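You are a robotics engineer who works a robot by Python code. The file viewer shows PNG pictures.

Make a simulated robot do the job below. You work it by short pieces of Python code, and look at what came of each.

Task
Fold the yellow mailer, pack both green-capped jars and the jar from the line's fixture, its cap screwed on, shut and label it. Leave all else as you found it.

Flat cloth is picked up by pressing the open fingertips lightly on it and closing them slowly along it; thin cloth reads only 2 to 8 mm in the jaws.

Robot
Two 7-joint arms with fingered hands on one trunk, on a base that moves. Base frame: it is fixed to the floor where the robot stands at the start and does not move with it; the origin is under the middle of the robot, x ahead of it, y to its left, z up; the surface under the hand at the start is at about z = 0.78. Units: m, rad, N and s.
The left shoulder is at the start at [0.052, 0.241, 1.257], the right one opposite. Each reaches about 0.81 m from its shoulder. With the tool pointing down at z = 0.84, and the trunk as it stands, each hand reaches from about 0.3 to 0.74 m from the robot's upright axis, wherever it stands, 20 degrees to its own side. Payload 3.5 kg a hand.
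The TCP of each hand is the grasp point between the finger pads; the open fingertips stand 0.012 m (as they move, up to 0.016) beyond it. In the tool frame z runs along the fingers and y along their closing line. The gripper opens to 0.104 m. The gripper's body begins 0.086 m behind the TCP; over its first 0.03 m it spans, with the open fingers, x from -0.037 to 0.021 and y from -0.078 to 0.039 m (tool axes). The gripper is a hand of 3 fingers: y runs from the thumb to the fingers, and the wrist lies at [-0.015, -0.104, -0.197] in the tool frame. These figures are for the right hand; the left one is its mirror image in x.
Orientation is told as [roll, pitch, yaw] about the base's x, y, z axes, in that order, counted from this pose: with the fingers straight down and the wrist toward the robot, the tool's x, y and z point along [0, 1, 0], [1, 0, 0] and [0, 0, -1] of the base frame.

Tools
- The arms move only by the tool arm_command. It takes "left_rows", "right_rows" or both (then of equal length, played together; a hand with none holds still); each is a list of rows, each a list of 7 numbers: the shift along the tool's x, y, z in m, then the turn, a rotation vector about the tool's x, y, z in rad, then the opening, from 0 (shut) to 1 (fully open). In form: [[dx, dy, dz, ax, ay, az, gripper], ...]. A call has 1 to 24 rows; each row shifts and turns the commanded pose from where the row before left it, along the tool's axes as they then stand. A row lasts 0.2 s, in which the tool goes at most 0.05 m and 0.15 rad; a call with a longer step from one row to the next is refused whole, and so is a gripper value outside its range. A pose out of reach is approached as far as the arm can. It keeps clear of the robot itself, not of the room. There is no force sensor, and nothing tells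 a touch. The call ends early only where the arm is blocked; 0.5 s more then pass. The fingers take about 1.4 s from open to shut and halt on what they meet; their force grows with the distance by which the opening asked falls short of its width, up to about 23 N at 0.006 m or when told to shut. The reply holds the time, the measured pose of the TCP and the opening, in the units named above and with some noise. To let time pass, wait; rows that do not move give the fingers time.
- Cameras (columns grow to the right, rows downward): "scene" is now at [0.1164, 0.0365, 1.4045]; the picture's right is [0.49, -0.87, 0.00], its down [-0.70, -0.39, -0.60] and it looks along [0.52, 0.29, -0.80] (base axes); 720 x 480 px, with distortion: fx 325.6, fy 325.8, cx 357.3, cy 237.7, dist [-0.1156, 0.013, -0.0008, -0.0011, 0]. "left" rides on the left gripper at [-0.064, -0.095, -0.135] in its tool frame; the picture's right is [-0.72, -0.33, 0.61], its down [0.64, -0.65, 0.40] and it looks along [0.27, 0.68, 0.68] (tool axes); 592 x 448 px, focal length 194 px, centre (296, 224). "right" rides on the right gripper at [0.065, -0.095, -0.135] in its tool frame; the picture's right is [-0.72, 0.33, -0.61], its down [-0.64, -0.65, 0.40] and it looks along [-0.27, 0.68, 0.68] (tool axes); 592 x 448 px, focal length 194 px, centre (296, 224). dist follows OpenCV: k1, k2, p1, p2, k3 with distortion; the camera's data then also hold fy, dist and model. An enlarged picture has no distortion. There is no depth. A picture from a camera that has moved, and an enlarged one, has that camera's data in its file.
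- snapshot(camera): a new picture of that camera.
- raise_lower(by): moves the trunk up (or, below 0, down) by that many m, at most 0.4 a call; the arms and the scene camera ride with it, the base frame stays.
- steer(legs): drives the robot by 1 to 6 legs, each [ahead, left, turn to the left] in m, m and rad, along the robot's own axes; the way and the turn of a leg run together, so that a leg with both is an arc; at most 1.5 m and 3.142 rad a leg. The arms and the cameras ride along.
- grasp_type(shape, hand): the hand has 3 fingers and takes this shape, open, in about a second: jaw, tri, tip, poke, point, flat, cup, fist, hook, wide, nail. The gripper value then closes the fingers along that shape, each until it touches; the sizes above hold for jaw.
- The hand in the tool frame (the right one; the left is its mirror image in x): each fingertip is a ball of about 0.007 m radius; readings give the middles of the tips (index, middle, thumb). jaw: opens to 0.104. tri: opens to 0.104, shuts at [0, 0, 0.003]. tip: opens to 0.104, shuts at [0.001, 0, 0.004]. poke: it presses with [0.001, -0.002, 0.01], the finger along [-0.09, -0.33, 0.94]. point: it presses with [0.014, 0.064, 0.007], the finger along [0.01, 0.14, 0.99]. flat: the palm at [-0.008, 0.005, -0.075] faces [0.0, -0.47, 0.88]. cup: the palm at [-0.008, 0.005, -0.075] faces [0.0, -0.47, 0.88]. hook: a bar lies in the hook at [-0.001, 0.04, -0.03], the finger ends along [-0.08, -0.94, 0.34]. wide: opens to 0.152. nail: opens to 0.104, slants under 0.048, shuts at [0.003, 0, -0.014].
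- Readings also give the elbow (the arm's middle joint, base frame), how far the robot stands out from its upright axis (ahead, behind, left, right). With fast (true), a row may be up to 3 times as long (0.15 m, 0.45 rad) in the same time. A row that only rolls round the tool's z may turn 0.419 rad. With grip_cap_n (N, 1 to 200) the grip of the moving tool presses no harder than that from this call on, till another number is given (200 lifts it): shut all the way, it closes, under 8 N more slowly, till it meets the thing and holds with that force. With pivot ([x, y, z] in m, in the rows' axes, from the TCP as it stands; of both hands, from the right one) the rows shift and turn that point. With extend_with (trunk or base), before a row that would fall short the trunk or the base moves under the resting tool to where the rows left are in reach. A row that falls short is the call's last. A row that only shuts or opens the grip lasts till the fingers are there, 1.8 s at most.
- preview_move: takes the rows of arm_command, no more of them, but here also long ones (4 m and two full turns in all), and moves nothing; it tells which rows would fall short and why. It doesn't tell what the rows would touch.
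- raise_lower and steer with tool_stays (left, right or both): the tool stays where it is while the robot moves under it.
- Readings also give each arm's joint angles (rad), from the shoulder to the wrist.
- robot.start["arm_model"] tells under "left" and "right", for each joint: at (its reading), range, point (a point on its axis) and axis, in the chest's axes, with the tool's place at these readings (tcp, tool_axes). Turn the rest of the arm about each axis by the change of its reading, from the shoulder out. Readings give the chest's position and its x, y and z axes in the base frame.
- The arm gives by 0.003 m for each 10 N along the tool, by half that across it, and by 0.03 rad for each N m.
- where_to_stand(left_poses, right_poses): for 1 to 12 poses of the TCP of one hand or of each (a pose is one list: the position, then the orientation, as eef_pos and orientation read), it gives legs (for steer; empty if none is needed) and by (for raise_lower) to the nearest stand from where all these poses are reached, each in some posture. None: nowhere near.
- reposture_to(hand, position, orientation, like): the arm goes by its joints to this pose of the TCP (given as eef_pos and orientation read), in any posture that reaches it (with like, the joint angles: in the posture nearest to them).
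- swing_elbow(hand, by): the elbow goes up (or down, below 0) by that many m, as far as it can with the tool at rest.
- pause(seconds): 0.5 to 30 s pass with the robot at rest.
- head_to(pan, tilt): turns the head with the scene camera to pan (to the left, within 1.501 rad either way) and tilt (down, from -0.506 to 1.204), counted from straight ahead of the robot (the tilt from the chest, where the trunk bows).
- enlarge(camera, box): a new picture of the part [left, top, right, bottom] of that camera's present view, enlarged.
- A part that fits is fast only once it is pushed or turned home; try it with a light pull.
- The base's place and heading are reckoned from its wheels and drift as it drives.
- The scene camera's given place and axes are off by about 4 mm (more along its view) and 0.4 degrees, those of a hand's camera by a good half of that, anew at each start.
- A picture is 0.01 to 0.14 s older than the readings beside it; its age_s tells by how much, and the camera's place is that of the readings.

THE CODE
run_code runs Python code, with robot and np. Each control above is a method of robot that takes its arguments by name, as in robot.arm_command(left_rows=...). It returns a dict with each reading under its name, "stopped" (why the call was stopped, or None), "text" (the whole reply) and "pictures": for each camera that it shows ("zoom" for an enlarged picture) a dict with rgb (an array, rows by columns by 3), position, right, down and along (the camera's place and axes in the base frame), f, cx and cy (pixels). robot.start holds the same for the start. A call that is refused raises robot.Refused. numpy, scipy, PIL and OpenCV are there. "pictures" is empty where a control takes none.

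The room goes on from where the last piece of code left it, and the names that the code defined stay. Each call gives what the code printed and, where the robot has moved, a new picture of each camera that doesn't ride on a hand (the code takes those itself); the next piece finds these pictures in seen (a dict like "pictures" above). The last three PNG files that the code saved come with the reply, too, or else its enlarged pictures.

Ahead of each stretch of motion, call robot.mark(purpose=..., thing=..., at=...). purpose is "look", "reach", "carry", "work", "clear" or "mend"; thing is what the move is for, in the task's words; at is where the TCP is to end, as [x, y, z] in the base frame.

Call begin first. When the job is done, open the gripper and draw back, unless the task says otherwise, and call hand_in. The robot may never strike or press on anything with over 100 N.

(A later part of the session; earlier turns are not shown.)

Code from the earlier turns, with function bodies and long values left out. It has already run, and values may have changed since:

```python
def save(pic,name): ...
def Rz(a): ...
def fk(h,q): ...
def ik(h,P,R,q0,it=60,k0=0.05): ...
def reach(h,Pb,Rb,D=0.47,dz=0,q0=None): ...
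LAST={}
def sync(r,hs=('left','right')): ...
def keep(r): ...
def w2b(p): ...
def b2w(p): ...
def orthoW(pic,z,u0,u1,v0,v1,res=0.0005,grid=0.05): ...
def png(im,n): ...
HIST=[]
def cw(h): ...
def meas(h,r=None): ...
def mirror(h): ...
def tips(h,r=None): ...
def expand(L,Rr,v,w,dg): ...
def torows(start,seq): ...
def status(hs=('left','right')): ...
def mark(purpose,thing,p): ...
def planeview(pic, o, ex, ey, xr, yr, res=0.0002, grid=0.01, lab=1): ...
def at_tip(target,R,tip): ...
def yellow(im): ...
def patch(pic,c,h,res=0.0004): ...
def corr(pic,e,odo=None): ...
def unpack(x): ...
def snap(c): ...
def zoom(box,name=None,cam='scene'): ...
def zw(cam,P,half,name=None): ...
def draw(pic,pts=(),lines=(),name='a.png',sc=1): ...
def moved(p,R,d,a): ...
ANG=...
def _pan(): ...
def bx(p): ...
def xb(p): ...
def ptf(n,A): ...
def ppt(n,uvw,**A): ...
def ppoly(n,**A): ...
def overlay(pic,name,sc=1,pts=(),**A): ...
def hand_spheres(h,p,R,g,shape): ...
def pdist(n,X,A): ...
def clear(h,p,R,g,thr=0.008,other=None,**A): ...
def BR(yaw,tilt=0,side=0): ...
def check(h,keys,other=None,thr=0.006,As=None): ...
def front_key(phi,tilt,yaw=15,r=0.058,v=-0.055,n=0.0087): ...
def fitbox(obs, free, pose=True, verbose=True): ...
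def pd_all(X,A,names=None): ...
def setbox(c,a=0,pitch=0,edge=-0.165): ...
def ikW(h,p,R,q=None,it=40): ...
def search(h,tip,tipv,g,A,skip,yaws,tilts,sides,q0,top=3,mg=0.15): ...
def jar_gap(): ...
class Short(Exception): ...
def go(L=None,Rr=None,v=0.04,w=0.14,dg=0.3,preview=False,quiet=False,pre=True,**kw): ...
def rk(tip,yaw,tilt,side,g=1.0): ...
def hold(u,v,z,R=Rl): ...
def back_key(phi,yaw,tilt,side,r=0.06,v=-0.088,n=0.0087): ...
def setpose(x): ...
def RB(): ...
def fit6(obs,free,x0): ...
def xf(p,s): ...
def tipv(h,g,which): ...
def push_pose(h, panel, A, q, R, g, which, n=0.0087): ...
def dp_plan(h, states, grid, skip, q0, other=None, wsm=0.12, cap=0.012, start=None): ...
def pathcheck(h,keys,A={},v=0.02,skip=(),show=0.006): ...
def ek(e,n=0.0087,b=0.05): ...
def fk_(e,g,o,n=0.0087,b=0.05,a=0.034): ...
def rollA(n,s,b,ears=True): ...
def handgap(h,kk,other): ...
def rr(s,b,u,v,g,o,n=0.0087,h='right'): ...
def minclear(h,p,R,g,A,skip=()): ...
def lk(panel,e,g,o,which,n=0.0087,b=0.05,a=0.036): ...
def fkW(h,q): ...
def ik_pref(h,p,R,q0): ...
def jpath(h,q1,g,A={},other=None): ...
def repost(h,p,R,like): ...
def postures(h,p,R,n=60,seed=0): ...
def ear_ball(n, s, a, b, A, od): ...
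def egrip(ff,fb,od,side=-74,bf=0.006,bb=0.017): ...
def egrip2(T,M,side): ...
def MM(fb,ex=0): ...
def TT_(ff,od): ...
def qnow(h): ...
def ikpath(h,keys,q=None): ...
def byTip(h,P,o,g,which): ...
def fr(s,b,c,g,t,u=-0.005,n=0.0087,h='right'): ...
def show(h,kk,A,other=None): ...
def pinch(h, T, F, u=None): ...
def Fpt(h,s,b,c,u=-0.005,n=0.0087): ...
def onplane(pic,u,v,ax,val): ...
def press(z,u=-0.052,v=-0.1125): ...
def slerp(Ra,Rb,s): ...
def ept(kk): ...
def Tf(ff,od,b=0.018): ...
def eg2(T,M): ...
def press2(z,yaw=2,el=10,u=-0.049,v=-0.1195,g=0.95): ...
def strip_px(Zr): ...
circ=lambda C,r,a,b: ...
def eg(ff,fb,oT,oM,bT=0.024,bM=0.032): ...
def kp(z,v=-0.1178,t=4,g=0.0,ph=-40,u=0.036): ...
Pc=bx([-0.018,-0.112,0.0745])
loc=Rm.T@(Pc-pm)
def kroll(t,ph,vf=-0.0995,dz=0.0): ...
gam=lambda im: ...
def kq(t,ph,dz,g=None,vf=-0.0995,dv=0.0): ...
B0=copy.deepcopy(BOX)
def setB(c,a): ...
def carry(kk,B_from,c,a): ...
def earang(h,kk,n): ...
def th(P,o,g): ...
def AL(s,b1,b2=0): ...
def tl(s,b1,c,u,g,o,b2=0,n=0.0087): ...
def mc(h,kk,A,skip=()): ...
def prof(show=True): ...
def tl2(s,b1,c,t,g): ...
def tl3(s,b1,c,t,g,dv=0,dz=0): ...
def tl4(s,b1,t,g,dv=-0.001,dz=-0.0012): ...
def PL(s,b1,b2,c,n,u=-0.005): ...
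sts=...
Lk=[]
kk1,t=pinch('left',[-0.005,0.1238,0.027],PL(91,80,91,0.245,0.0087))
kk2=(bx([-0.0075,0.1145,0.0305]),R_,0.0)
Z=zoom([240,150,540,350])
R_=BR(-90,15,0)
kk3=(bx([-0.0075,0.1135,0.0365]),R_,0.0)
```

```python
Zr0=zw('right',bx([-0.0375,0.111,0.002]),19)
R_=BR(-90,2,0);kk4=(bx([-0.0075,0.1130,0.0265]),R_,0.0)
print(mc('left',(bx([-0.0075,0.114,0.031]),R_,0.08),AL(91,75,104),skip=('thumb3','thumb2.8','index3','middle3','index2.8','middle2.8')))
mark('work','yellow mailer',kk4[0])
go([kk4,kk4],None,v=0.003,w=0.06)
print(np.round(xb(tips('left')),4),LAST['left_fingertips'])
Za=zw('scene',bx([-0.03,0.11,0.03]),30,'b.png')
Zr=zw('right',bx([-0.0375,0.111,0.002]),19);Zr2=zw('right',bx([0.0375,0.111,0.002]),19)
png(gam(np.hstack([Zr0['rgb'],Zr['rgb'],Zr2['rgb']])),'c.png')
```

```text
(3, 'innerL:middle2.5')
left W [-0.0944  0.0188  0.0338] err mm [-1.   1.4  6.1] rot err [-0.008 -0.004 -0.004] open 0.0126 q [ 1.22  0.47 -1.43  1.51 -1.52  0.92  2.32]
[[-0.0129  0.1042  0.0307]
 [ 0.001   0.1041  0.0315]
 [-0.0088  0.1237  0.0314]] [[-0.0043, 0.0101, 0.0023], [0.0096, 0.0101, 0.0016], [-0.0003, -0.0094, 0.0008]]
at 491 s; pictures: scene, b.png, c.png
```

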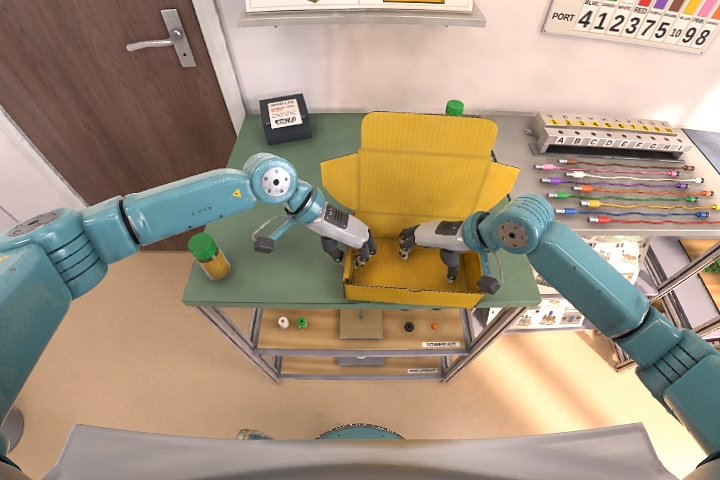

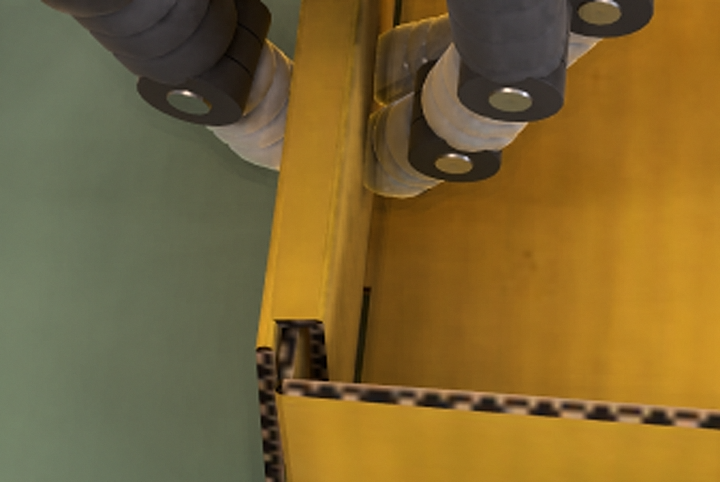

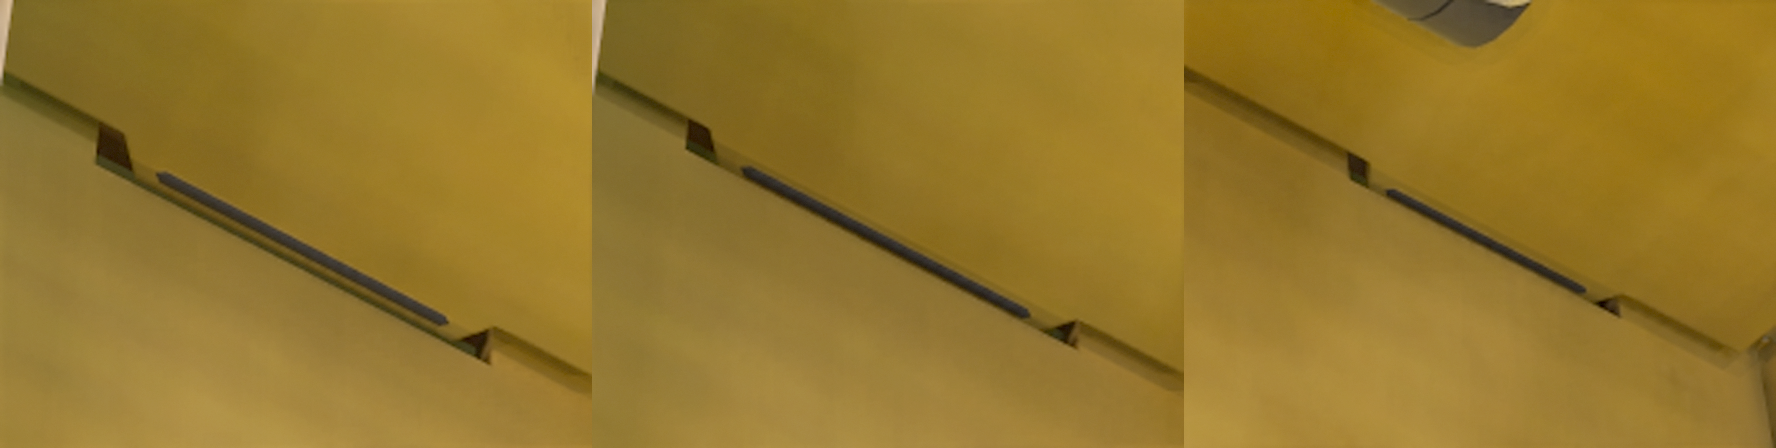

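```python
kk5=(bx([-0.0075,0.1125,0.034]),BR(-90,4,0),0.32)
mark('clear','yellow mailer',kk5[0])
go([kk5,kk5],None,v=0.003,dg=0.06)
print(np.round(xb(tips('left')),4))
Za=zw('scene',bx([-0.03,0.11,0.03]),30,'b.png')
Zr=zw('right',bx([-0.0375,0.111,0.002]),19);Zr2=zw('right',bx([0.0375,0.111,0.002]),19)
png(gam(np.hstack([Zr['rgb'],Zr2['rgb']])),'c.png')
Zl=zw('left',bx([0,-0.111,0.03]),70,'a.png')
```

```text
left W [-0.0952  0.0184  0.0365] err mm [-1.8  1.6  1.3] rot err [ 0.001 -0.002 -0.002] open 0.0334 q [ 1.21  0.48 -1.42  1.52 -1.51  0.92  2.31]
[[-0.0147  0.0901  0.0328]
 [ 0.0015  0.0896  0.0329]
 [-0.0092  0.1384  0.031 ]]
at 493 s; pictures: scene, b.png, c.png, a.png
```

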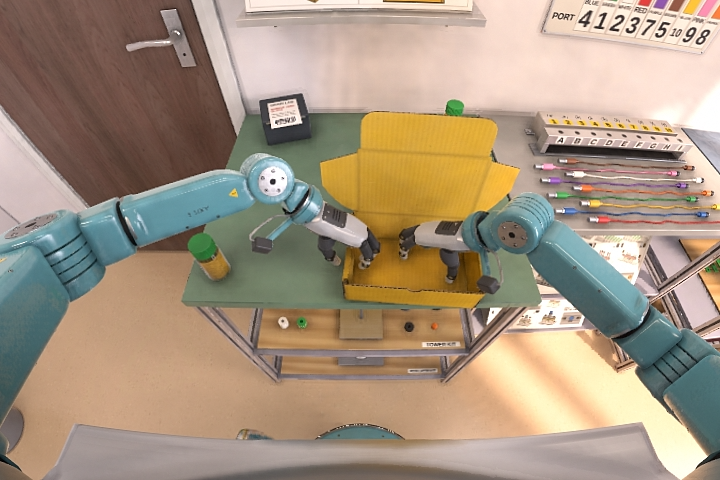

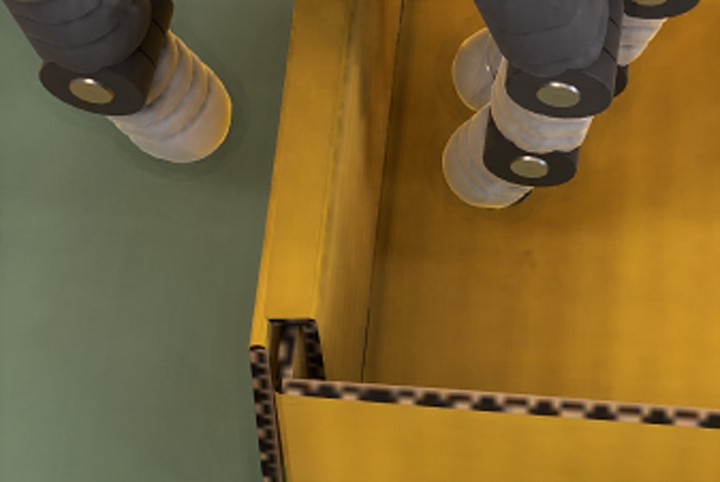

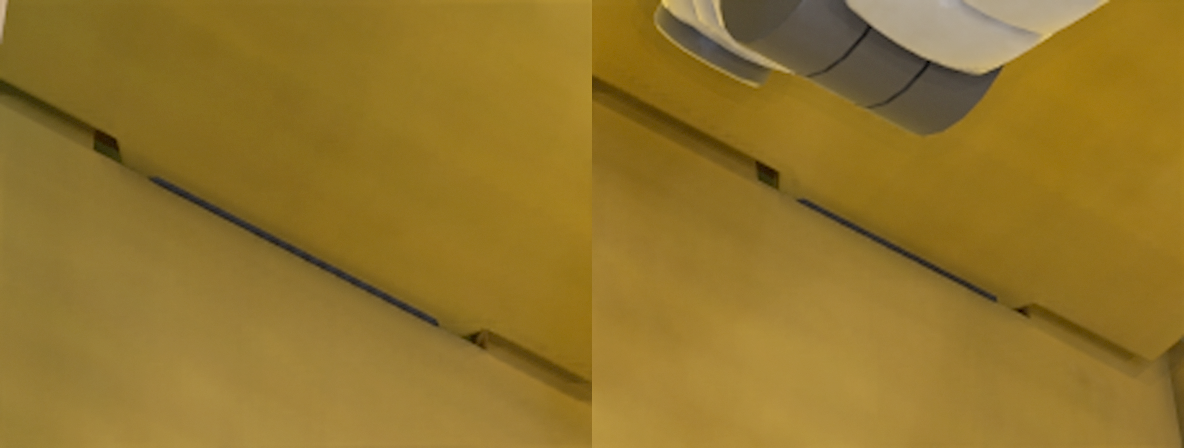

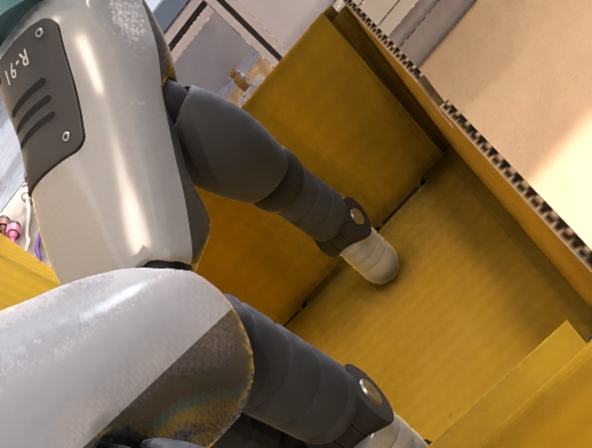

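```python
Zl=zw('left',bx([-0.0375,-0.111,0.002]),19);Zl2=zw('left',bx([-0.068,-0.115,0.07]),22)
png(gam(np.hstack([Zl['rgb'],Zl2['rgb']])),'a.png')
print(xb(b2w(Zl['position'])),xb(b2w(Zr['position'])))
Za=zw('scene',bx([-0.02,-0.11,0.03]),36,'b.png')
```

```text
[-0.0748  0.2201  0.1651] [-0.0931 -0.0825  0.1455]
at 493 s; pictures: a.png, b.png
```

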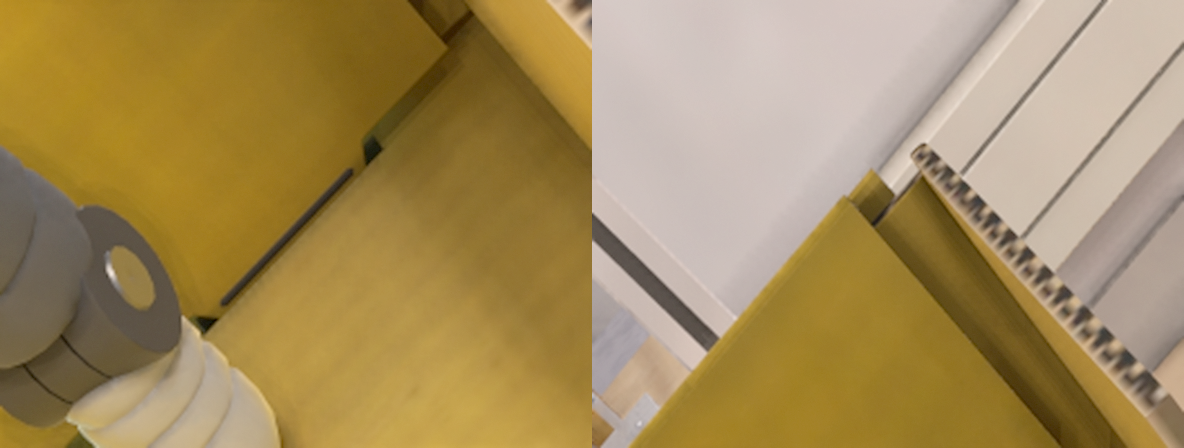

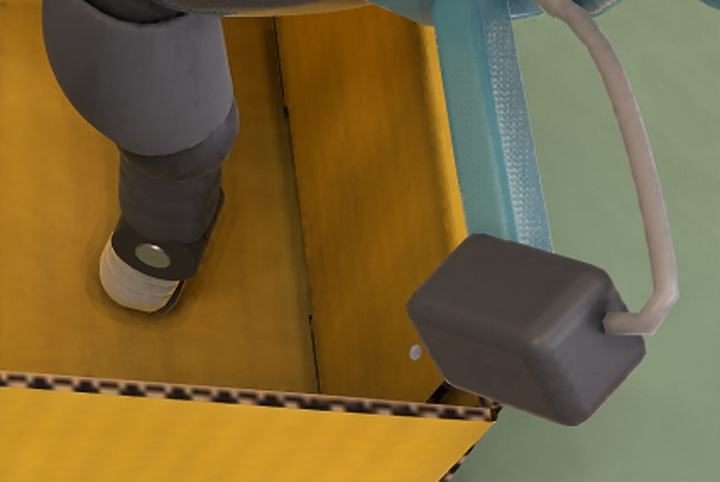

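```python
Zr=zw('right',bx([-0.0375,0.111,0.002]),19);Zl=zw('left',bx([-0.0375,-0.111,0.002]),19)
a=planeview(Zr,bx([0,0.1095,0]),RB()[:,0],[0,0,1],(-0.062,-0.015),(-0.006,0.010),res=0.00004,grid=0.002)
b=planeview(Zl,bx([0,-0.1095,0]),RB()[:,0],[0,0,1],(-0.062,-0.015),(-0.006,0.010),res=0.00004,grid=0.002)
png(gam(np.vstack([a,b])),'a.png')
```

```text
at 493 s; pictures: a.png
```

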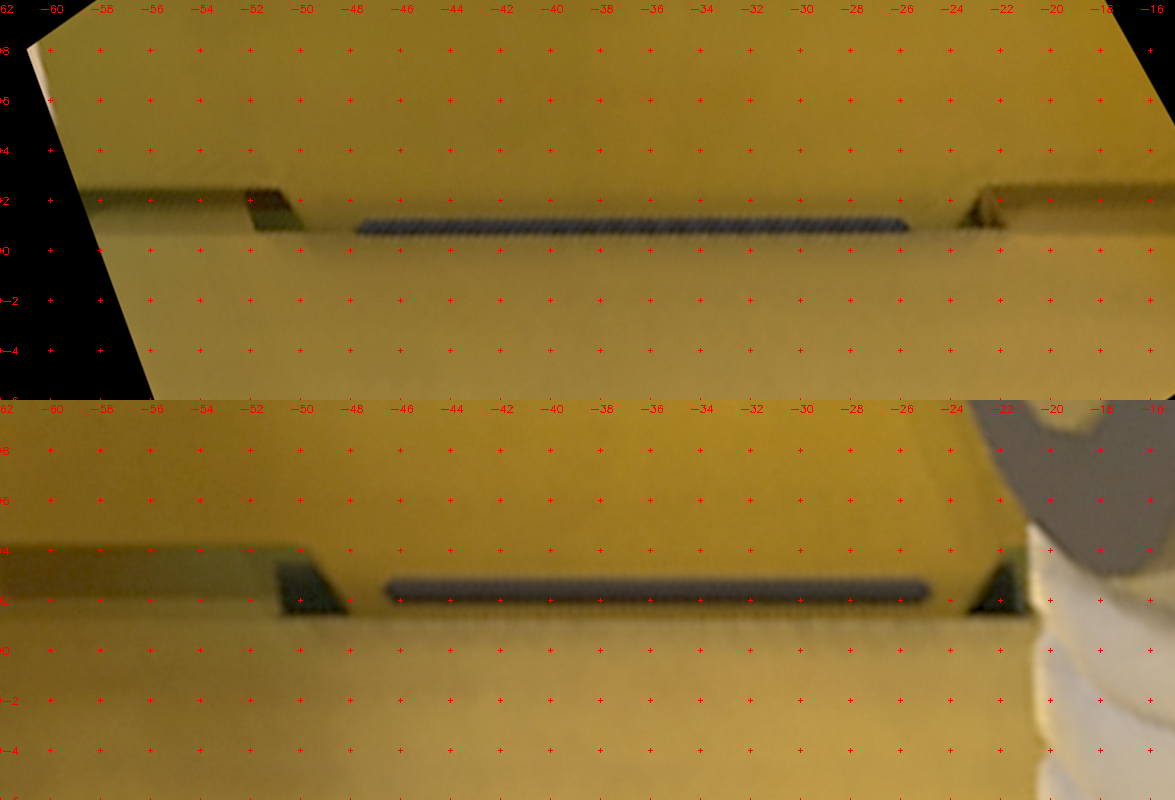

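```python
ANG.update(sideL=89.5,stripL=82,innerL=97,earFL=90,earBL=90)
Z=zoom([240,150,540,350]);overlay(Z,'a.png',1.5)
pR,RR_,gR=cw('right')
K2=[(pR+[0,0,0.045],slerp(RR_,BR(90,10,0),0.15),0.66),(bx([0.004,-0.06,0.103]),slerp(RR_,BR(90,10,0),0.55),0.5),(bx([-0.003,-0.108,0.098]),BR(88,10,0),0.38),(bx([-0.005,-0.114,0.066]),BR(90,12,0),0.34),(bx([-0.005,-0.114,0.034]),BR(90,13,0),0.28)]
pathcheck('right',K2,v=0.01);ikpath('right',K2)
print([round(handgap('right',kk,cw('left'))*1000) for kk in K2])
```

```text
step 0 [-0.092 -0.127  0.017] 2 base:thumb3.0
min clearance 2 base:thumb3.0
[-0.092 -0.127  0.053] [ 0.65  0.69 -0.72  1.92  1.04 -1.12 -0.26] e 0.0000 m 0.59 elbow z 0.20
[-0.097 -0.156  0.104] [ 0.76  0.82 -0.69  1.91  1.4  -1.15 -0.54] e 0.0000 m 0.60 elbow z 0.24
[-0.108 -0.203  0.099] [ 0.71  0.92 -0.64  1.8   1.71 -1.2  -0.96] e 0.0000 m 0.72 elbow z 0.25
[-0.111 -0.209  0.067] [ 0.65  0.9  -0.63  1.71  1.75 -1.19 -1.12] e 0.0000 m 0.80 elbow z 0.24
[-0.111 -0.209  0.035] [ 0.6   0.86 -0.63  1.63  1.74 -1.17 -1.21] e 0.0000 m 0.84 elbow z 0.22
[43, 86, 137, 138, 136]
at 493 s; pictures: a.png
```

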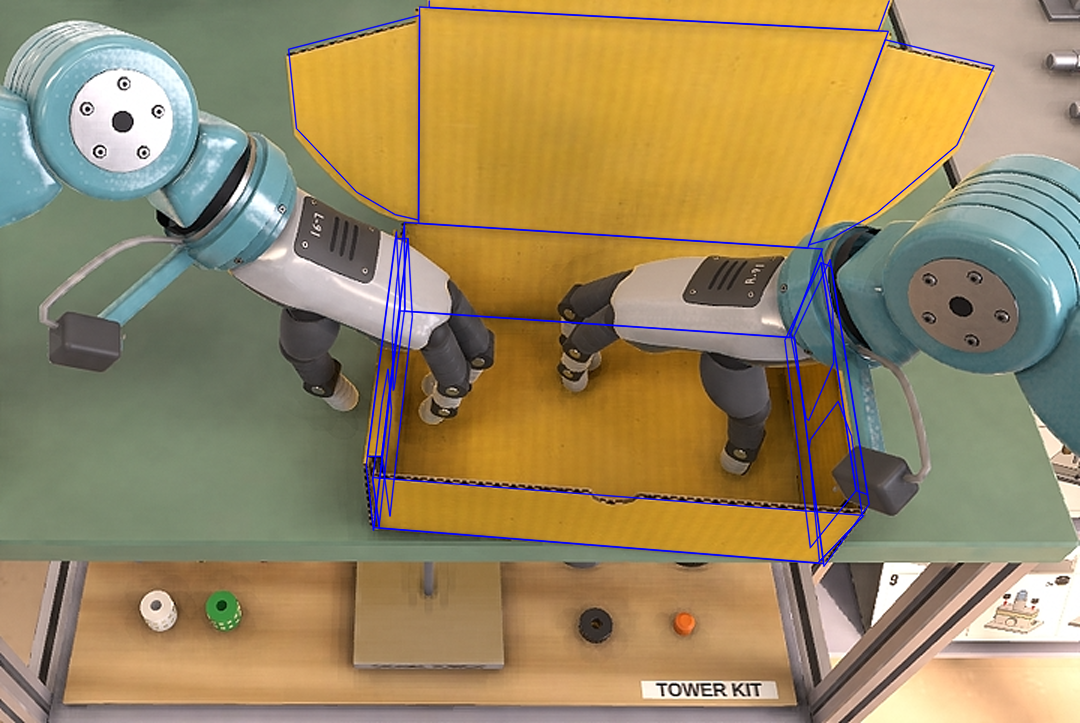

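```python
mark('reach','yellow mailer',K2[-1][0])
go(None,K2,v=[0.025,0.035,0.03,0.025,0.018])
print(np.round(xb(tips('right')),4))
Z=zoom([240,150,540,350]);overlay(Z,'a.png',1.5)
def tabview(cam,sg,name='b.png',prev=None):
    ims=[]
    for uu in(-0.0375,0.0375):
        z=zw(cam,bx([uu,sg*0.111,0.002]),19)
        ims.append(planeview(z,bx([0,sg*0.1095,0]),RB()[:,0],[0,0,1],(uu-0.02,uu+0.02),(-0.004,0.009),res=0.00006,grid=0.002))
    im=gam(np.hstack(ims));png(im if prev is None else np.vstack([prev,im]),name);return im
TV0=tabview('left',-1)
Zl=zw('left',bx([0,-0.111,0.03]),60,'c.png')
```

```text
right W [-0.1106 -0.2088  0.0349] err mm [ 0.1  0.2 -0.3] rot err [-0.003  0.002 -0.002] open 0.0293 q [ 0.55  0.8  -0.53  1.64  1.67 -1.23 -1.2 ]
[[-0.0107 -0.0918  0.0344]
 [ 0.0058 -0.0914  0.0349]
 [-0.0052 -0.1345  0.0258]]
at 496 s; pictures: scene, a.png, b.png, c.png
```

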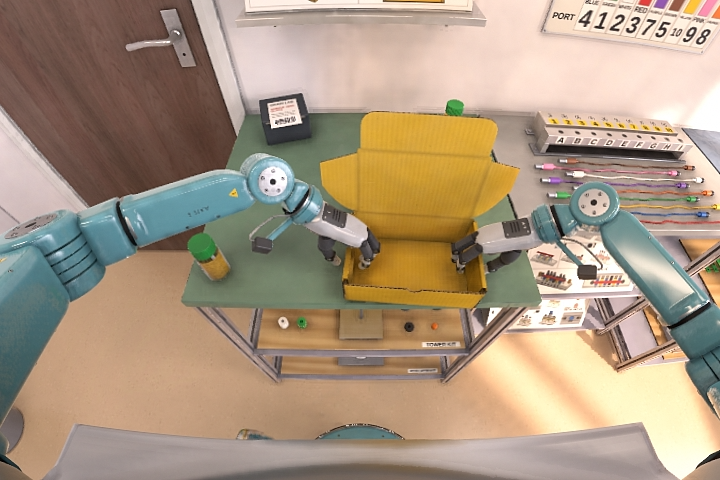

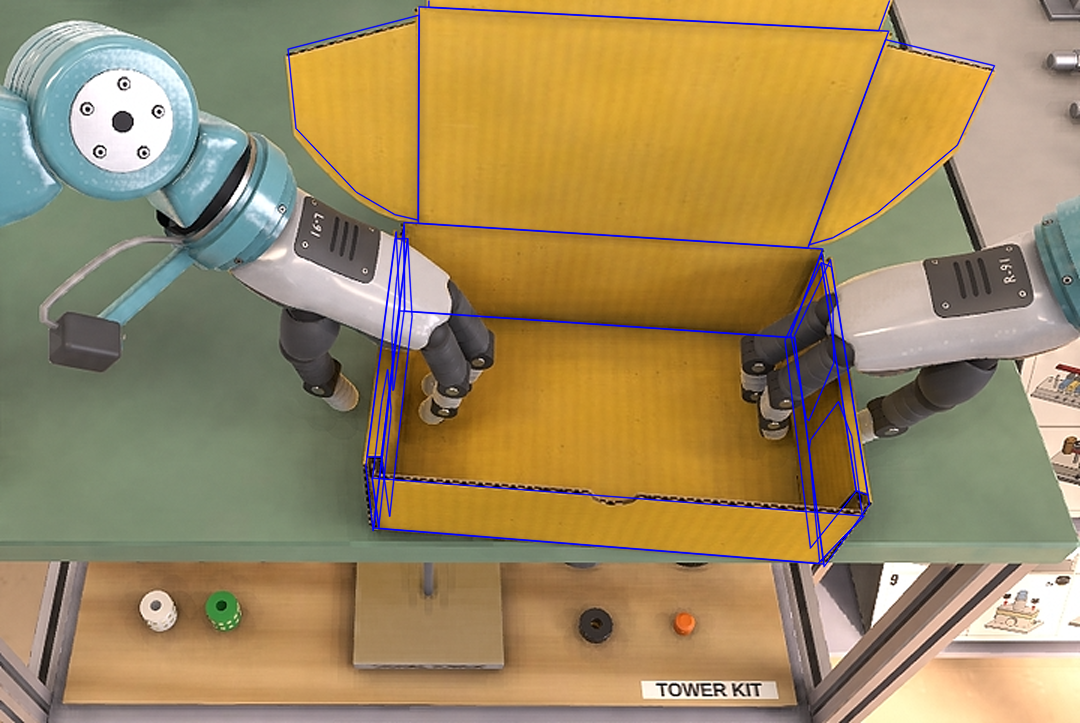

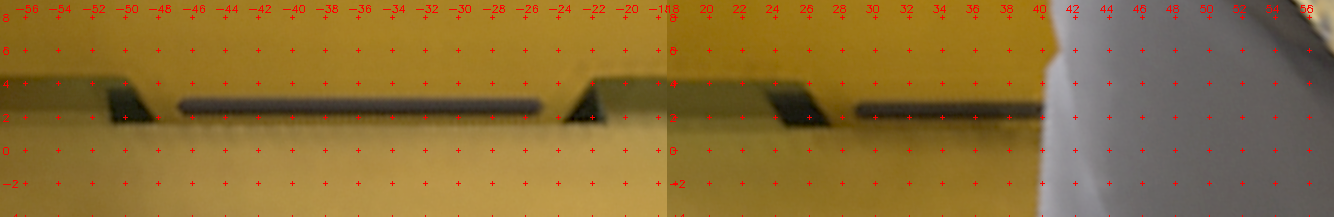

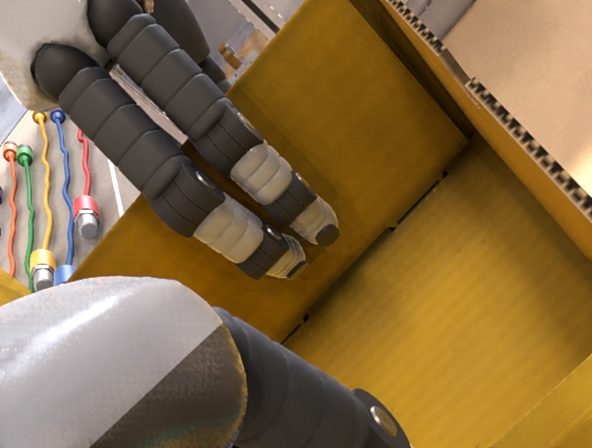

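```python
k1=(bx([-0.005,-0.1138,0.034]),BR(90,13,0),0.0)
mark('work','yellow mailer',k1[0])
go(None,[k1,k1],dg=0.08)
print(np.round(xb(tips('right')),4))
TV1=tabview('left',-1,prev=TV0)
k2=(bx([-0.005,-0.1135,0.0255]),BR(90,0,0),0.0)
go(None,[k2,k2],v=0.003,w=0.06)
print(np.round(xb(tips('right')),4))
TV2=tabview('left',-1,prev=np.vstack([TV0,TV1]))
Za=zw('scene',bx([-0.05,-0.112,0.06]),26,'c.png')
```

```text
right W [-0.1106 -0.2095  0.0344] err mm [ 0.  -0.7 -0.8] rot err [-0.003  0.004 -0.003] open 0.0141 q [ 0.55  0.8  -0.53  1.64  1.67 -1.23 -1.2 ]
[[-0.0094 -0.1032  0.0332]
 [ 0.0061 -0.1023  0.0341]
 [-0.0049 -0.1206  0.0315]]
right W [-0.1091 -0.2073  0.0336] err mm [1.5 1.2 6.9] rot err [ 0.008 -0.008 -0.003] open 0.0123 q [ 0.65  0.8  -0.65  1.72  1.45 -1.28 -0.98]
[[-0.0079 -0.1017  0.0295]
 [ 0.0071 -0.1011  0.0298]
 [-0.0032 -0.1202  0.0313]]
at 499 s; pictures: scene, b.png, c.png
```

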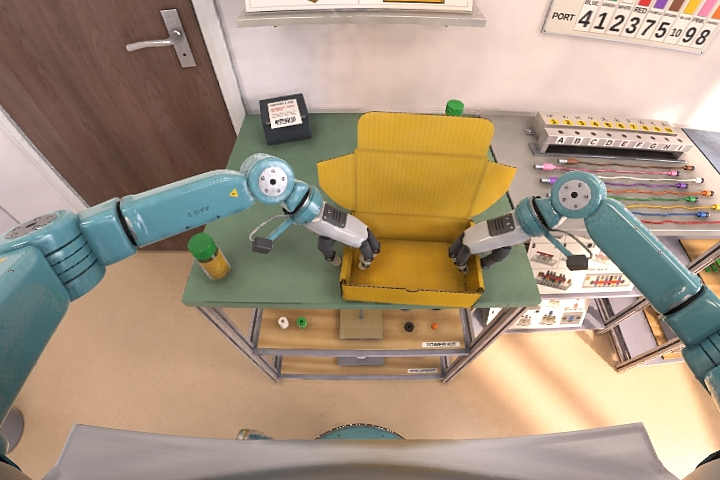

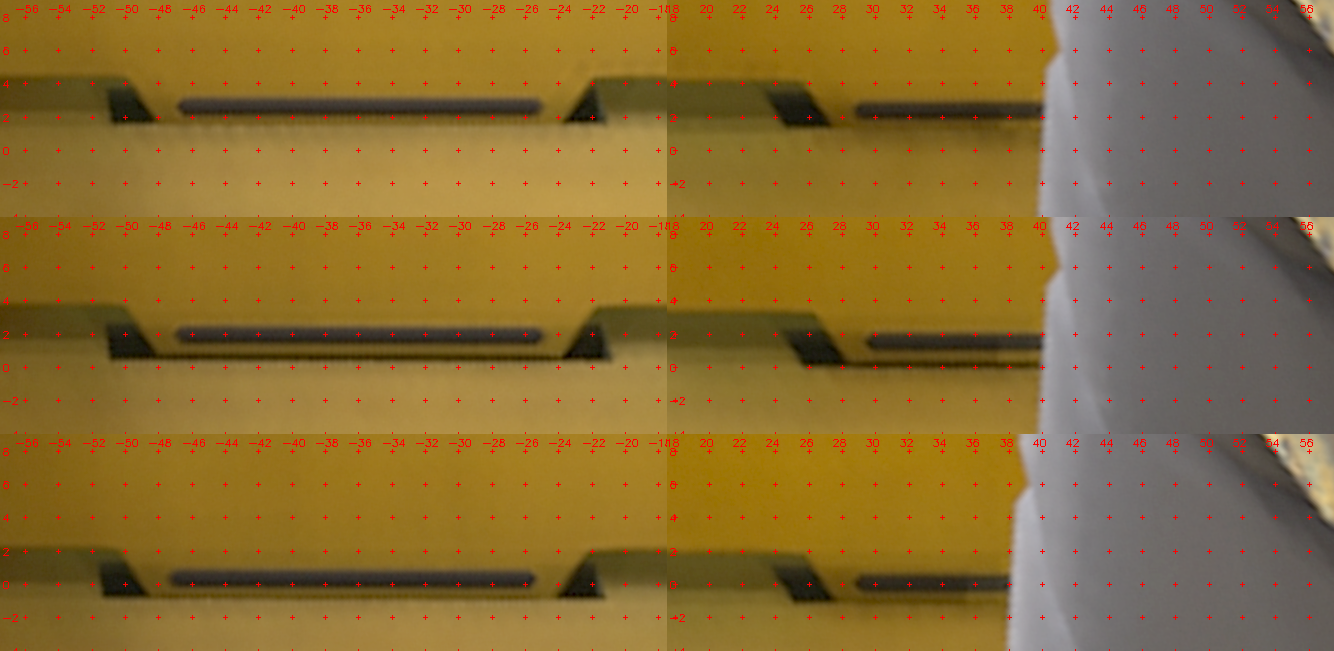

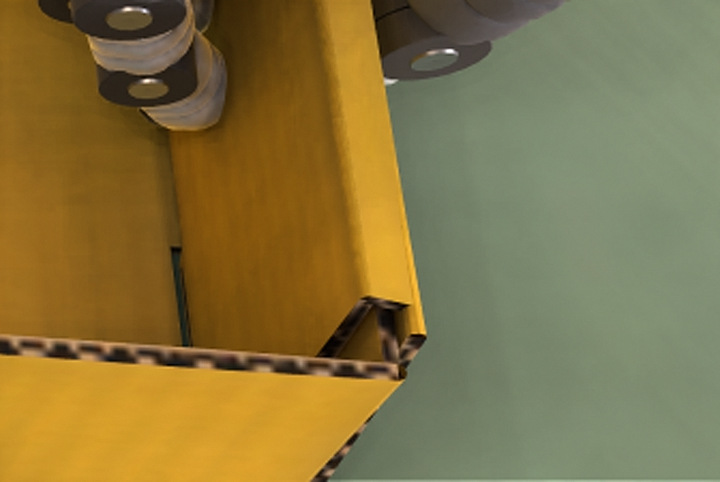

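```python
Z=zoom([240,150,540,350],'c.png')
ZR=zw('scene',bx([-0.06,-0.108,0.06]),30);ZL=zw('scene',bx([-0.06,0.118,0.06]),30)
save(ZR,'a.png');save(ZL,'b.png')
```

```text
at 499 s; pictures: c.png, a.png, b.png
```

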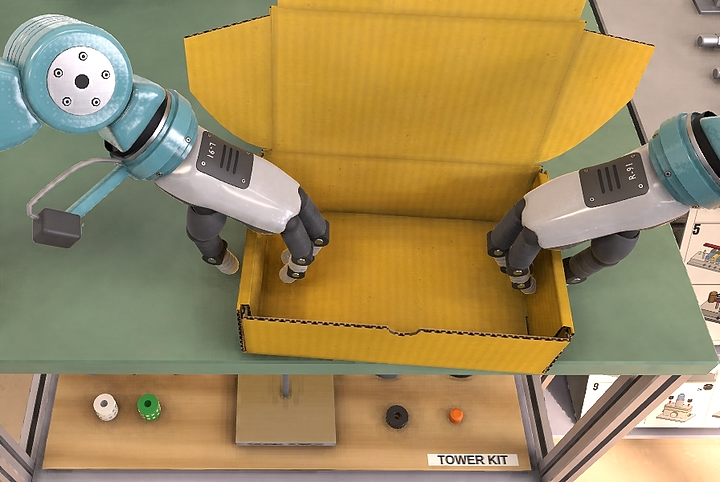

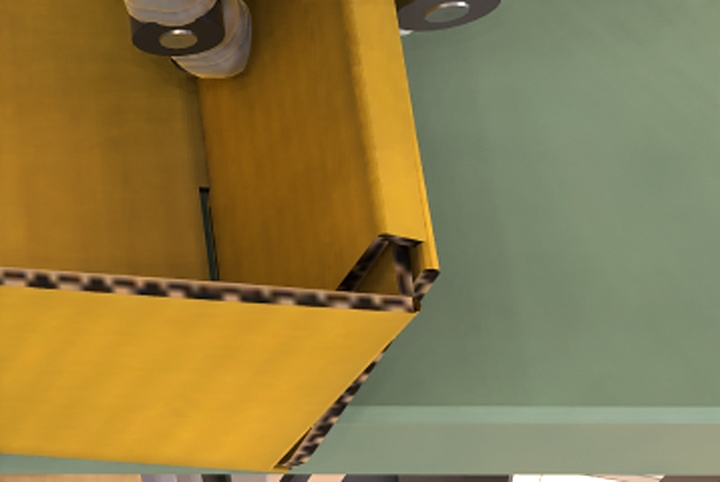

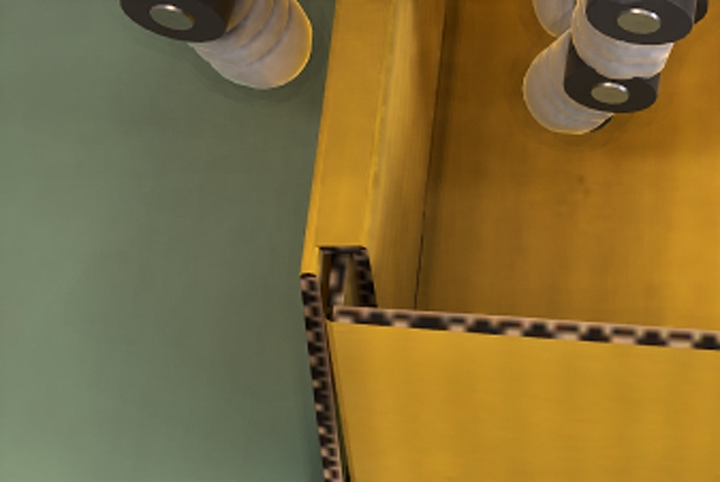

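```python
obs=[(ZR,284,467,'base',(-0.0725,-0.118)),(ZR,413,304,'front',(-0.144,-0.115)),(ZL,334,315,'front',(-0.144,0.115)),(ZR,432,272,'sideR',(-0.073,-0.191)),(ZL,309,277,'sideL',(-0.073,0.191)),(Z,243,352,'base',(-0.0725,0.118)),(Z,272,7,'lid',(0.2835,0.107)),(Z,586,22,'lid',(0.2835,-0.107)),(Z,541,166,'back',(0.1445,-0.107))]
fitbox(obs,['sideL','sideR','front','back','lid'])
a=planeview(ZL,bx([-0.068,0,0]),-RB()[:,1],[0,0,1],(-0.128,-0.100),(0.058,0.082),res=0.00005,grid=0.002)
b=planeview(ZR,bx([-0.068,0,0]),-RB()[:,1],[0,0,1],(0.100,0.128),(0.058,0.082),res=0.00005,grid=0.002)
png(np.hstack([a,b]),'a.png')
```

```text
c [-0.0944 -0.0914  0.0012] a -4.7 deg {'sideL': np.float64(89.3), 'sideR': np.float64(90.1), 'front': np.float64(84.5), 'back': np.float64(85.2), 'lid': np.float64(-1.0)} res mm [1.  0.4 0.4 0.1 0.6 0.9 0.1 0.4 6.5]
at 499 s; pictures: a.png
```

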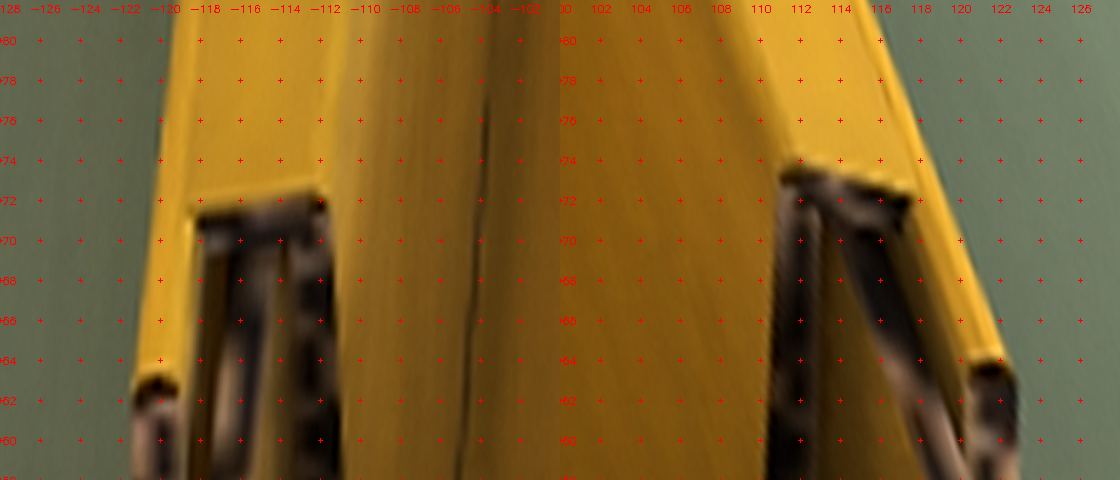

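```python
Pc_old=Pc.copy();Pb=(Pc_old-B0['c'])@Rz(B0['a']);print(Pb,loc)
Pc=bx(Pb)
ANG.update(stripR=76,innerR=103)
for t,ph,dz in[(1,-15,0.012),(1,-30,0.008),(1,-45,0.004),(1,-45,0),(1,-45,-0.008)]:
    kk=kq(t,ph,dz,0.08);print(t,ph,dz,np.round(xb(kk[0]),4),clear('right',*kk))
# what earlier presses looked like
for r in HIST[-75:-28]:
    if 'right_eef_pos' in r:
        p,R=meas('right',r);pb=(p+R@loc-B0['c'])@Rz(B0['a'])
        print(round(r['time_s'],1) if 'time_s' in r else '',np.round(pb,4),np.round((p-B0['c'])@Rz(B0['a']),4),r['right_opening'])
```

```text
[-0.0156 -0.1082  0.0745] [ 0.0083  0.0107 -0.076 ]
1 -15 0.012 [ 0.0121 -0.1177  0.0151] ['base:index3.0 2', 'earFR:index3.0 7', 'earBR:middle3.0 -0', 'sideR:thumb3.0 2', 'stripR:palm0.0 8', 'innerR:middle3.0 -5', 'table:index3.0 5']
1 -30 0.008 [ 0.0296 -0.118   0.0207] ['base:index3.0 7', 'earBR:middle3.0 -1', 'sideR:thumb3.0 2', 'stripR:palm0.0 5', 'innerR:index3.0 -5']
1 -45 0.004 [ 0.044  -0.1183  0.0305] ['earFR:palm0.0 7', 'earBR:middle3.0 -1', 'sideR:middle3.0 2', 'stripR:palm0.0 0', 'innerR:index3.0 -5']
1 -45 0 [ 0.044  -0.1183  0.0265] ['earFR:palm0.0 4', 'earBR:middle3.0 -1', 'sideR:palm0.0 1', 'stripR:palm0.0 -4', 'innerR:index3.0 -6']
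1 -45 -0.008 [ 0.044  -0.1183  0.0185] ['base:index3.0 4', 'earFR:palm0.0 -3', 'earBR:middle3.0 -1', 'sideR:palm0.0 -6', 'stripR:palm0.0 -11', 'innerR:palm0.0 -11', 'table:index3.0 6']
343.8 [-0.0118 -0.1119  0.1181] [-0.0029 -0.0966  0.043 ] 0.0505
345.2 [-0.012  -0.113   0.1174] [-0.0031 -0.0977  0.0423] 0.0437
350.2 [-0.0119 -0.113   0.1174] [-0.0029 -0.0977  0.0423] 0.0442
351.6 [-0.0127 -0.1167  0.1185] [-0.0037 -0.1014  0.0434] 0.0506
354.9 [-0.0123 -0.106   0.1056] [-0.0039 -0.1156  0.0295] 0.0132
359.1 [-0.0106 -0.1054  0.1058] [-0.002  -0.1148  0.0297] 0.0106
359.8 [-0.0118 -0.1059  0.1054] [-0.0034 -0.1152  0.0293] 0.0116
360.9 [-0.0118 -0.1059  0.1058] [-0.0034 -0.1152  0.0297] 0.0097
361.8 [-0.0118 -0.1059  0.1058] [-0.0034 -0.1152  0.0297] 0.0097
363.1 [-0.0121 -0.1056  0.1057] [-0.0035 -0.1153  0.0296] 0.0097
364.2 [-0.0123 -0.1058  0.105 ] [-0.0036 -0.1155  0.0289] 0.0096
365.8 [-0.0119 -0.1058  0.105 ] [-0.0034 -0.1154  0.0289] 0.0096
366.6 [-0.0122 -0.1055  0.1044] [-0.0037 -0.1154  0.0283] 0.0143
368.4 [-0.0117 -0.1065  0.1053] [-0.0032 -0.1162  0.0292] 0.0144
369.2 [-0.0113 -0.105   0.1037] [-0.0028 -0.1147  0.0276] 0.0137
370.7 [-0.0114 -0.1052  0.1037] [-0.003  -0.1151  0.0276] 0.0131
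372.0 [-0.0136 -0.1037  0.1022] [-0.0051 -0.1135  0.0261] 0.0119
372.8 [-0.0135 -0.1038  0.1022] [-0.005  -0.1136  0.0261] 0.0119
374.9 [ 0.0054 -0.1043  0.1018] [ 0.0389 -0.1156  0.0332] 0.02
376.8 [ 0.0048 -0.104   0.103 ] [ 0.0383 -0.1152  0.0344] 0.0102
379.4 [ 0.0043 -0.1053  0.1039] [ 0.0379 -0.1166  0.0353] 0.0102
384.4 [ 0.0042 -0.1054  0.104 ] [ 0.0377 -0.1165  0.0354] 0.0095
386.3 [-0.0154 -0.0907  0.094 ] [ 0.0395 -0.1027  0.0411] 0.0452
389.6 [-0.0155 -0.0906  0.0937] [ 0.0393 -0.1025  0.0407] 0.0418
391.7 [-0.0169 -0.1101  0.0857] [ 0.0384 -0.1167  0.0323] 0.0226
393.1 [-0.0164 -0.1083  0.0817] [ 0.0394 -0.1149  0.0288] 0.0144
393.8 [-0.015  -0.1079  0.0786] [ 0.0407 -0.1146  0.0257] 0.0143
394.6 [-0.0158 -0.1081  0.0773] [ 0.0397 -0.1147  0.0241] 0.0148
395.7 [-0.015  -0.107   0.0756] [ 0.0402 -0.1135  0.022 ] 0.0144
396.6 [-0.0158 -0.1078  0.0746] [ 0.0388 -0.1144  0.0205] 0.0138
397.3 [-0.0163 -0.1071  0.0745] [ 0.0379 -0.1137  0.02  ] 0.0127
398.2 [-0.0156 -0.1082  0.0745] [ 0.0384 -0.1148  0.0198] 0.0198
399.9 [-0.0154 -0.1059  0.0739] [ 0.0438 -0.1226  0.0274] 0.0429
400.7 [-0.0165 -0.1057  0.0739] [ 0.044  -0.1263  0.0307] 0.0517
403.0 [-0.0158 -0.1076  0.0775] [ 0.046  -0.1279  0.0359] 0.0539
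406.5 [-0.017  -0.1054  0.08  ] [ 0.0423 -0.1165  0.0319] 0.0137
407.8 [-0.0154 -0.1056  0.0759] [ 0.0439 -0.1165  0.0278] 0.0123
408.8 [-0.0154 -0.1056  0.0737] [ 0.0434 -0.1167  0.0249] 0.0123
409.8 [-0.0154 -0.105   0.073 ] [ 0.0425 -0.116   0.0231] 0.014
410.7 [-0.0147 -0.104   0.0731] [ 0.0429 -0.1149  0.0229] 0.0151
412.0 [-0.0154 -0.1071  0.077 ] [ 0.0436 -0.1185  0.0285] 0.0116
413.1 [-0.0155 -0.107   0.0767] [ 0.0437 -0.1181  0.0285] 0.0123
415.0 [-0.0158 -0.1066  0.0798] [ 0.0437 -0.1176  0.0318] 0.0383
416.9 [-0.0136 -0.1045  0.0719] [ 0.0446 -0.1155  0.0225] 0.0371
419.2 [-0.0145 -0.1041  0.0722] [ 0.0437 -0.1158  0.0229] 0.0178
420.3 [-0.0136 -0.1055  0.0716] [ 0.0446 -0.1178  0.0224] 0.0108
421.6 [-0.0146 -0.1051  0.0722] [ 0.0435 -0.1175  0.0229] 0.0132
at 499 s; pictures: none, as the robot has not moved
```

```python
for r in HIST[-36:-15]:
    if 'right_eef_pos' in r:
        p,R=meas('right',r);pb=(p+R@loc-B0['c'])@Rz(B0['a']);tp_=(tips('right',r)-B0['c'])@Rz(B0['a'])
        pl=(meas('left',r)[0]-B0['c'])@Rz(B0['a'])
        print(round(r['time_s'],1),'palm',np.round(pb,4),'tips v',np.round(tp_[:,1],4),'z',np.round(tp_[:,2],4),r['right_opening'],'L',np.round(pl,3),r['left_opening'])
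import glob,os
fs=sorted(glob.glob('*.png'),key=os.path.getmtime);print(len(fs),fs[-40:])
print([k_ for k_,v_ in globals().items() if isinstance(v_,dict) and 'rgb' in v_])
```

```text
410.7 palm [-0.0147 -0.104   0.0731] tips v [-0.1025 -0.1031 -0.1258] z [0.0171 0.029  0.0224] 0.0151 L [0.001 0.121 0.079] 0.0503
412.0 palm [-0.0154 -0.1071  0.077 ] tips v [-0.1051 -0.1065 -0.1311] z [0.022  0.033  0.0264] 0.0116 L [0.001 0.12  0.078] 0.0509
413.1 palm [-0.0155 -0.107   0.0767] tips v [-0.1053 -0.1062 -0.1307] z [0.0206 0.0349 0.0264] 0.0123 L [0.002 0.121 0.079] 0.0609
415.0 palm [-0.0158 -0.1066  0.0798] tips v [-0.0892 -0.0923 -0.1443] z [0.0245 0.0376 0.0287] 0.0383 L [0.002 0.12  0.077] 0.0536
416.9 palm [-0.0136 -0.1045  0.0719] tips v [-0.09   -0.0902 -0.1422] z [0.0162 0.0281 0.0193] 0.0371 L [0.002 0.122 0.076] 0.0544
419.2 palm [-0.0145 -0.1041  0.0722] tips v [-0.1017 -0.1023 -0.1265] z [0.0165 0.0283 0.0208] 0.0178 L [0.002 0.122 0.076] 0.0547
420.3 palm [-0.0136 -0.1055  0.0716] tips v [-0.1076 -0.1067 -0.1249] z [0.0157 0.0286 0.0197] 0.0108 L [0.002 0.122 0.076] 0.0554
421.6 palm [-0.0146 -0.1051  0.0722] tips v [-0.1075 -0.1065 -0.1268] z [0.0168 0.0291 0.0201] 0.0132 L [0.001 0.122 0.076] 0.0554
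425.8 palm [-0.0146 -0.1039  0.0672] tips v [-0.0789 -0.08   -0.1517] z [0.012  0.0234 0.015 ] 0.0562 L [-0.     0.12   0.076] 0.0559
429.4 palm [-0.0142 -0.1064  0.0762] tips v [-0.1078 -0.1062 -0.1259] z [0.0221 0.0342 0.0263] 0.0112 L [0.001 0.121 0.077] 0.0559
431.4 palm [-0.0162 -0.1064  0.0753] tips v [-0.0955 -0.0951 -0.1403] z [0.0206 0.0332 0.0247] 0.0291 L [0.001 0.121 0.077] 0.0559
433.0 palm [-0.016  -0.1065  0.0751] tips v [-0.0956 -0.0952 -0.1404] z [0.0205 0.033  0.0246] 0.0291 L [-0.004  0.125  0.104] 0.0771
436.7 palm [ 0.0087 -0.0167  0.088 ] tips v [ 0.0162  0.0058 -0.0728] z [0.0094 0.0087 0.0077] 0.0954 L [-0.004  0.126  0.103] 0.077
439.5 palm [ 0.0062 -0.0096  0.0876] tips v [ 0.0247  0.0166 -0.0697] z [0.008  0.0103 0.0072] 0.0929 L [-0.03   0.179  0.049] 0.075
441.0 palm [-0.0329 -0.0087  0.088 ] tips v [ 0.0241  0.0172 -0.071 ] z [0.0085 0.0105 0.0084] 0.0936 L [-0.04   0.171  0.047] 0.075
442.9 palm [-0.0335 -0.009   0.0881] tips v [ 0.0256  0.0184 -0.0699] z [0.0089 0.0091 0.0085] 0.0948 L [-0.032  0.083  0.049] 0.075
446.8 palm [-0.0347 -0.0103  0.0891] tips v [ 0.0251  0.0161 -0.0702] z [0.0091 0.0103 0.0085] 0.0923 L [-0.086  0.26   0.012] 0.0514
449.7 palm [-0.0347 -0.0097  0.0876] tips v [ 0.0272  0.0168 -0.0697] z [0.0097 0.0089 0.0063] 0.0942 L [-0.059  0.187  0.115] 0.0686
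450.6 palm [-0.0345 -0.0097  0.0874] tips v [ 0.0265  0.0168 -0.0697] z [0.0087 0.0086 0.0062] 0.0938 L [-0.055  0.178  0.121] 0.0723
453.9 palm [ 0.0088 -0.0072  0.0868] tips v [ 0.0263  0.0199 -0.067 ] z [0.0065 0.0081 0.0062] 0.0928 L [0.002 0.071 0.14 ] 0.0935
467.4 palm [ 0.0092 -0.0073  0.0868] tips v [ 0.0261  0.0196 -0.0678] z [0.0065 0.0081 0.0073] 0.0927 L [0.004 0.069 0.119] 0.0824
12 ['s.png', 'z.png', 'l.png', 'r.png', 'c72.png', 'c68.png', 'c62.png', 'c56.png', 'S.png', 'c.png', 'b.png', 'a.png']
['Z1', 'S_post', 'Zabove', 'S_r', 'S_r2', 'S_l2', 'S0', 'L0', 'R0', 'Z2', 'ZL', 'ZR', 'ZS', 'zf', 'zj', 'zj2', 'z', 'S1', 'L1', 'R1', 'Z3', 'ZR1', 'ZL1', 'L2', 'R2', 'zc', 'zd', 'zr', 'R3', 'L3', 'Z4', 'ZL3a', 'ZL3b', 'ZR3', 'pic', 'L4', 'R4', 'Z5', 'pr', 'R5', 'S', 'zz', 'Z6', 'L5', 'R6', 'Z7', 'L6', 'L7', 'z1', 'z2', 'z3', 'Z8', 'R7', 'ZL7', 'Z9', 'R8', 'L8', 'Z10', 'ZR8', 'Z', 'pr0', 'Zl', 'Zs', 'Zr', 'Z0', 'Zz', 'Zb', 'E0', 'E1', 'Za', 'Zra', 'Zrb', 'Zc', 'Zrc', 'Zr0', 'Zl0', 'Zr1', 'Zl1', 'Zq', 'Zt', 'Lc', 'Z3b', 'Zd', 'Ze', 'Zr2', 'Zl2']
at 499 s; pictures: none, as the robot has not moved
```

```python
k0=(bx([-0.002,-0.1165,0.034]),BR(90,1,-5),0.24)
k1=kq(1,-25,0.024,0.24,dv=0.002);k2=kq(1,-45,0.008,0.22,dv=0.002)
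pathcheck('right',[k0,k1,k2],v=0.01,show=0.003);ikpath('right',[k0,k1,k2])
mark('work','yellow mailer',kq(1,-45,-0.005,0,dv=0.002)[0])
go(None,[k0,k1,k2],v=0.015,w=0.13,dg=0.12)
go(None,[kq(1,-45,0.006,0.0,dv=0.002),kq(1,-45,-0.005,0.0,dv=0.002)],v=0.003,dg=0.08,grip_cap_n=12)
def palm():
    p,R=meas('right');return np.round(xb(p+R@loc),4)
print(palm())
TV3=tabview('left',-1,prev=np.vstack([TV0,TV2]))
Za=zw('scene',bx([-0.05,-0.112,0.06]),26,'c.png')
```

```text
min clearance 4 innerR:index3.0
[-0.106 -0.207  0.035] [ 0.64  0.84 -0.67  1.77  1.44 -1.19 -1.  ] e 0.0000 m 0.74 elbow z 0.22
[-0.08  -0.209  0.034] [ 0.5   0.9  -0.65  1.92  1.21 -0.88 -1.07] e 0.0000 m 0.60 elbow z 0.22
[-0.06  -0.211  0.036] [ 0.33  0.92 -0.62  1.98  0.91 -0.56 -1.11] e 0.0000 m 0.53 elbow z 0.21
right W [-0.0584 -0.2113  0.0354] err mm [ 1.6 -0.4 -0.3] rot err [-0.003 -0.002  0.001] open 0.0243 q [ 0.29  0.88 -0.55  1.99  0.92 -0.6  -1.16]
right W [-0.0597 -0.2097  0.0293] err mm [0.3 1.2 6.6] rot err [ 0.003 -0.009  0.   ] open 0.0144 q [ 0.28  0.87 -0.56  1.97  0.92 -0.57 -1.18]
[-0.0159 -0.1052  0.0756]
at 504 s; pictures: scene, b.png, c.png
```

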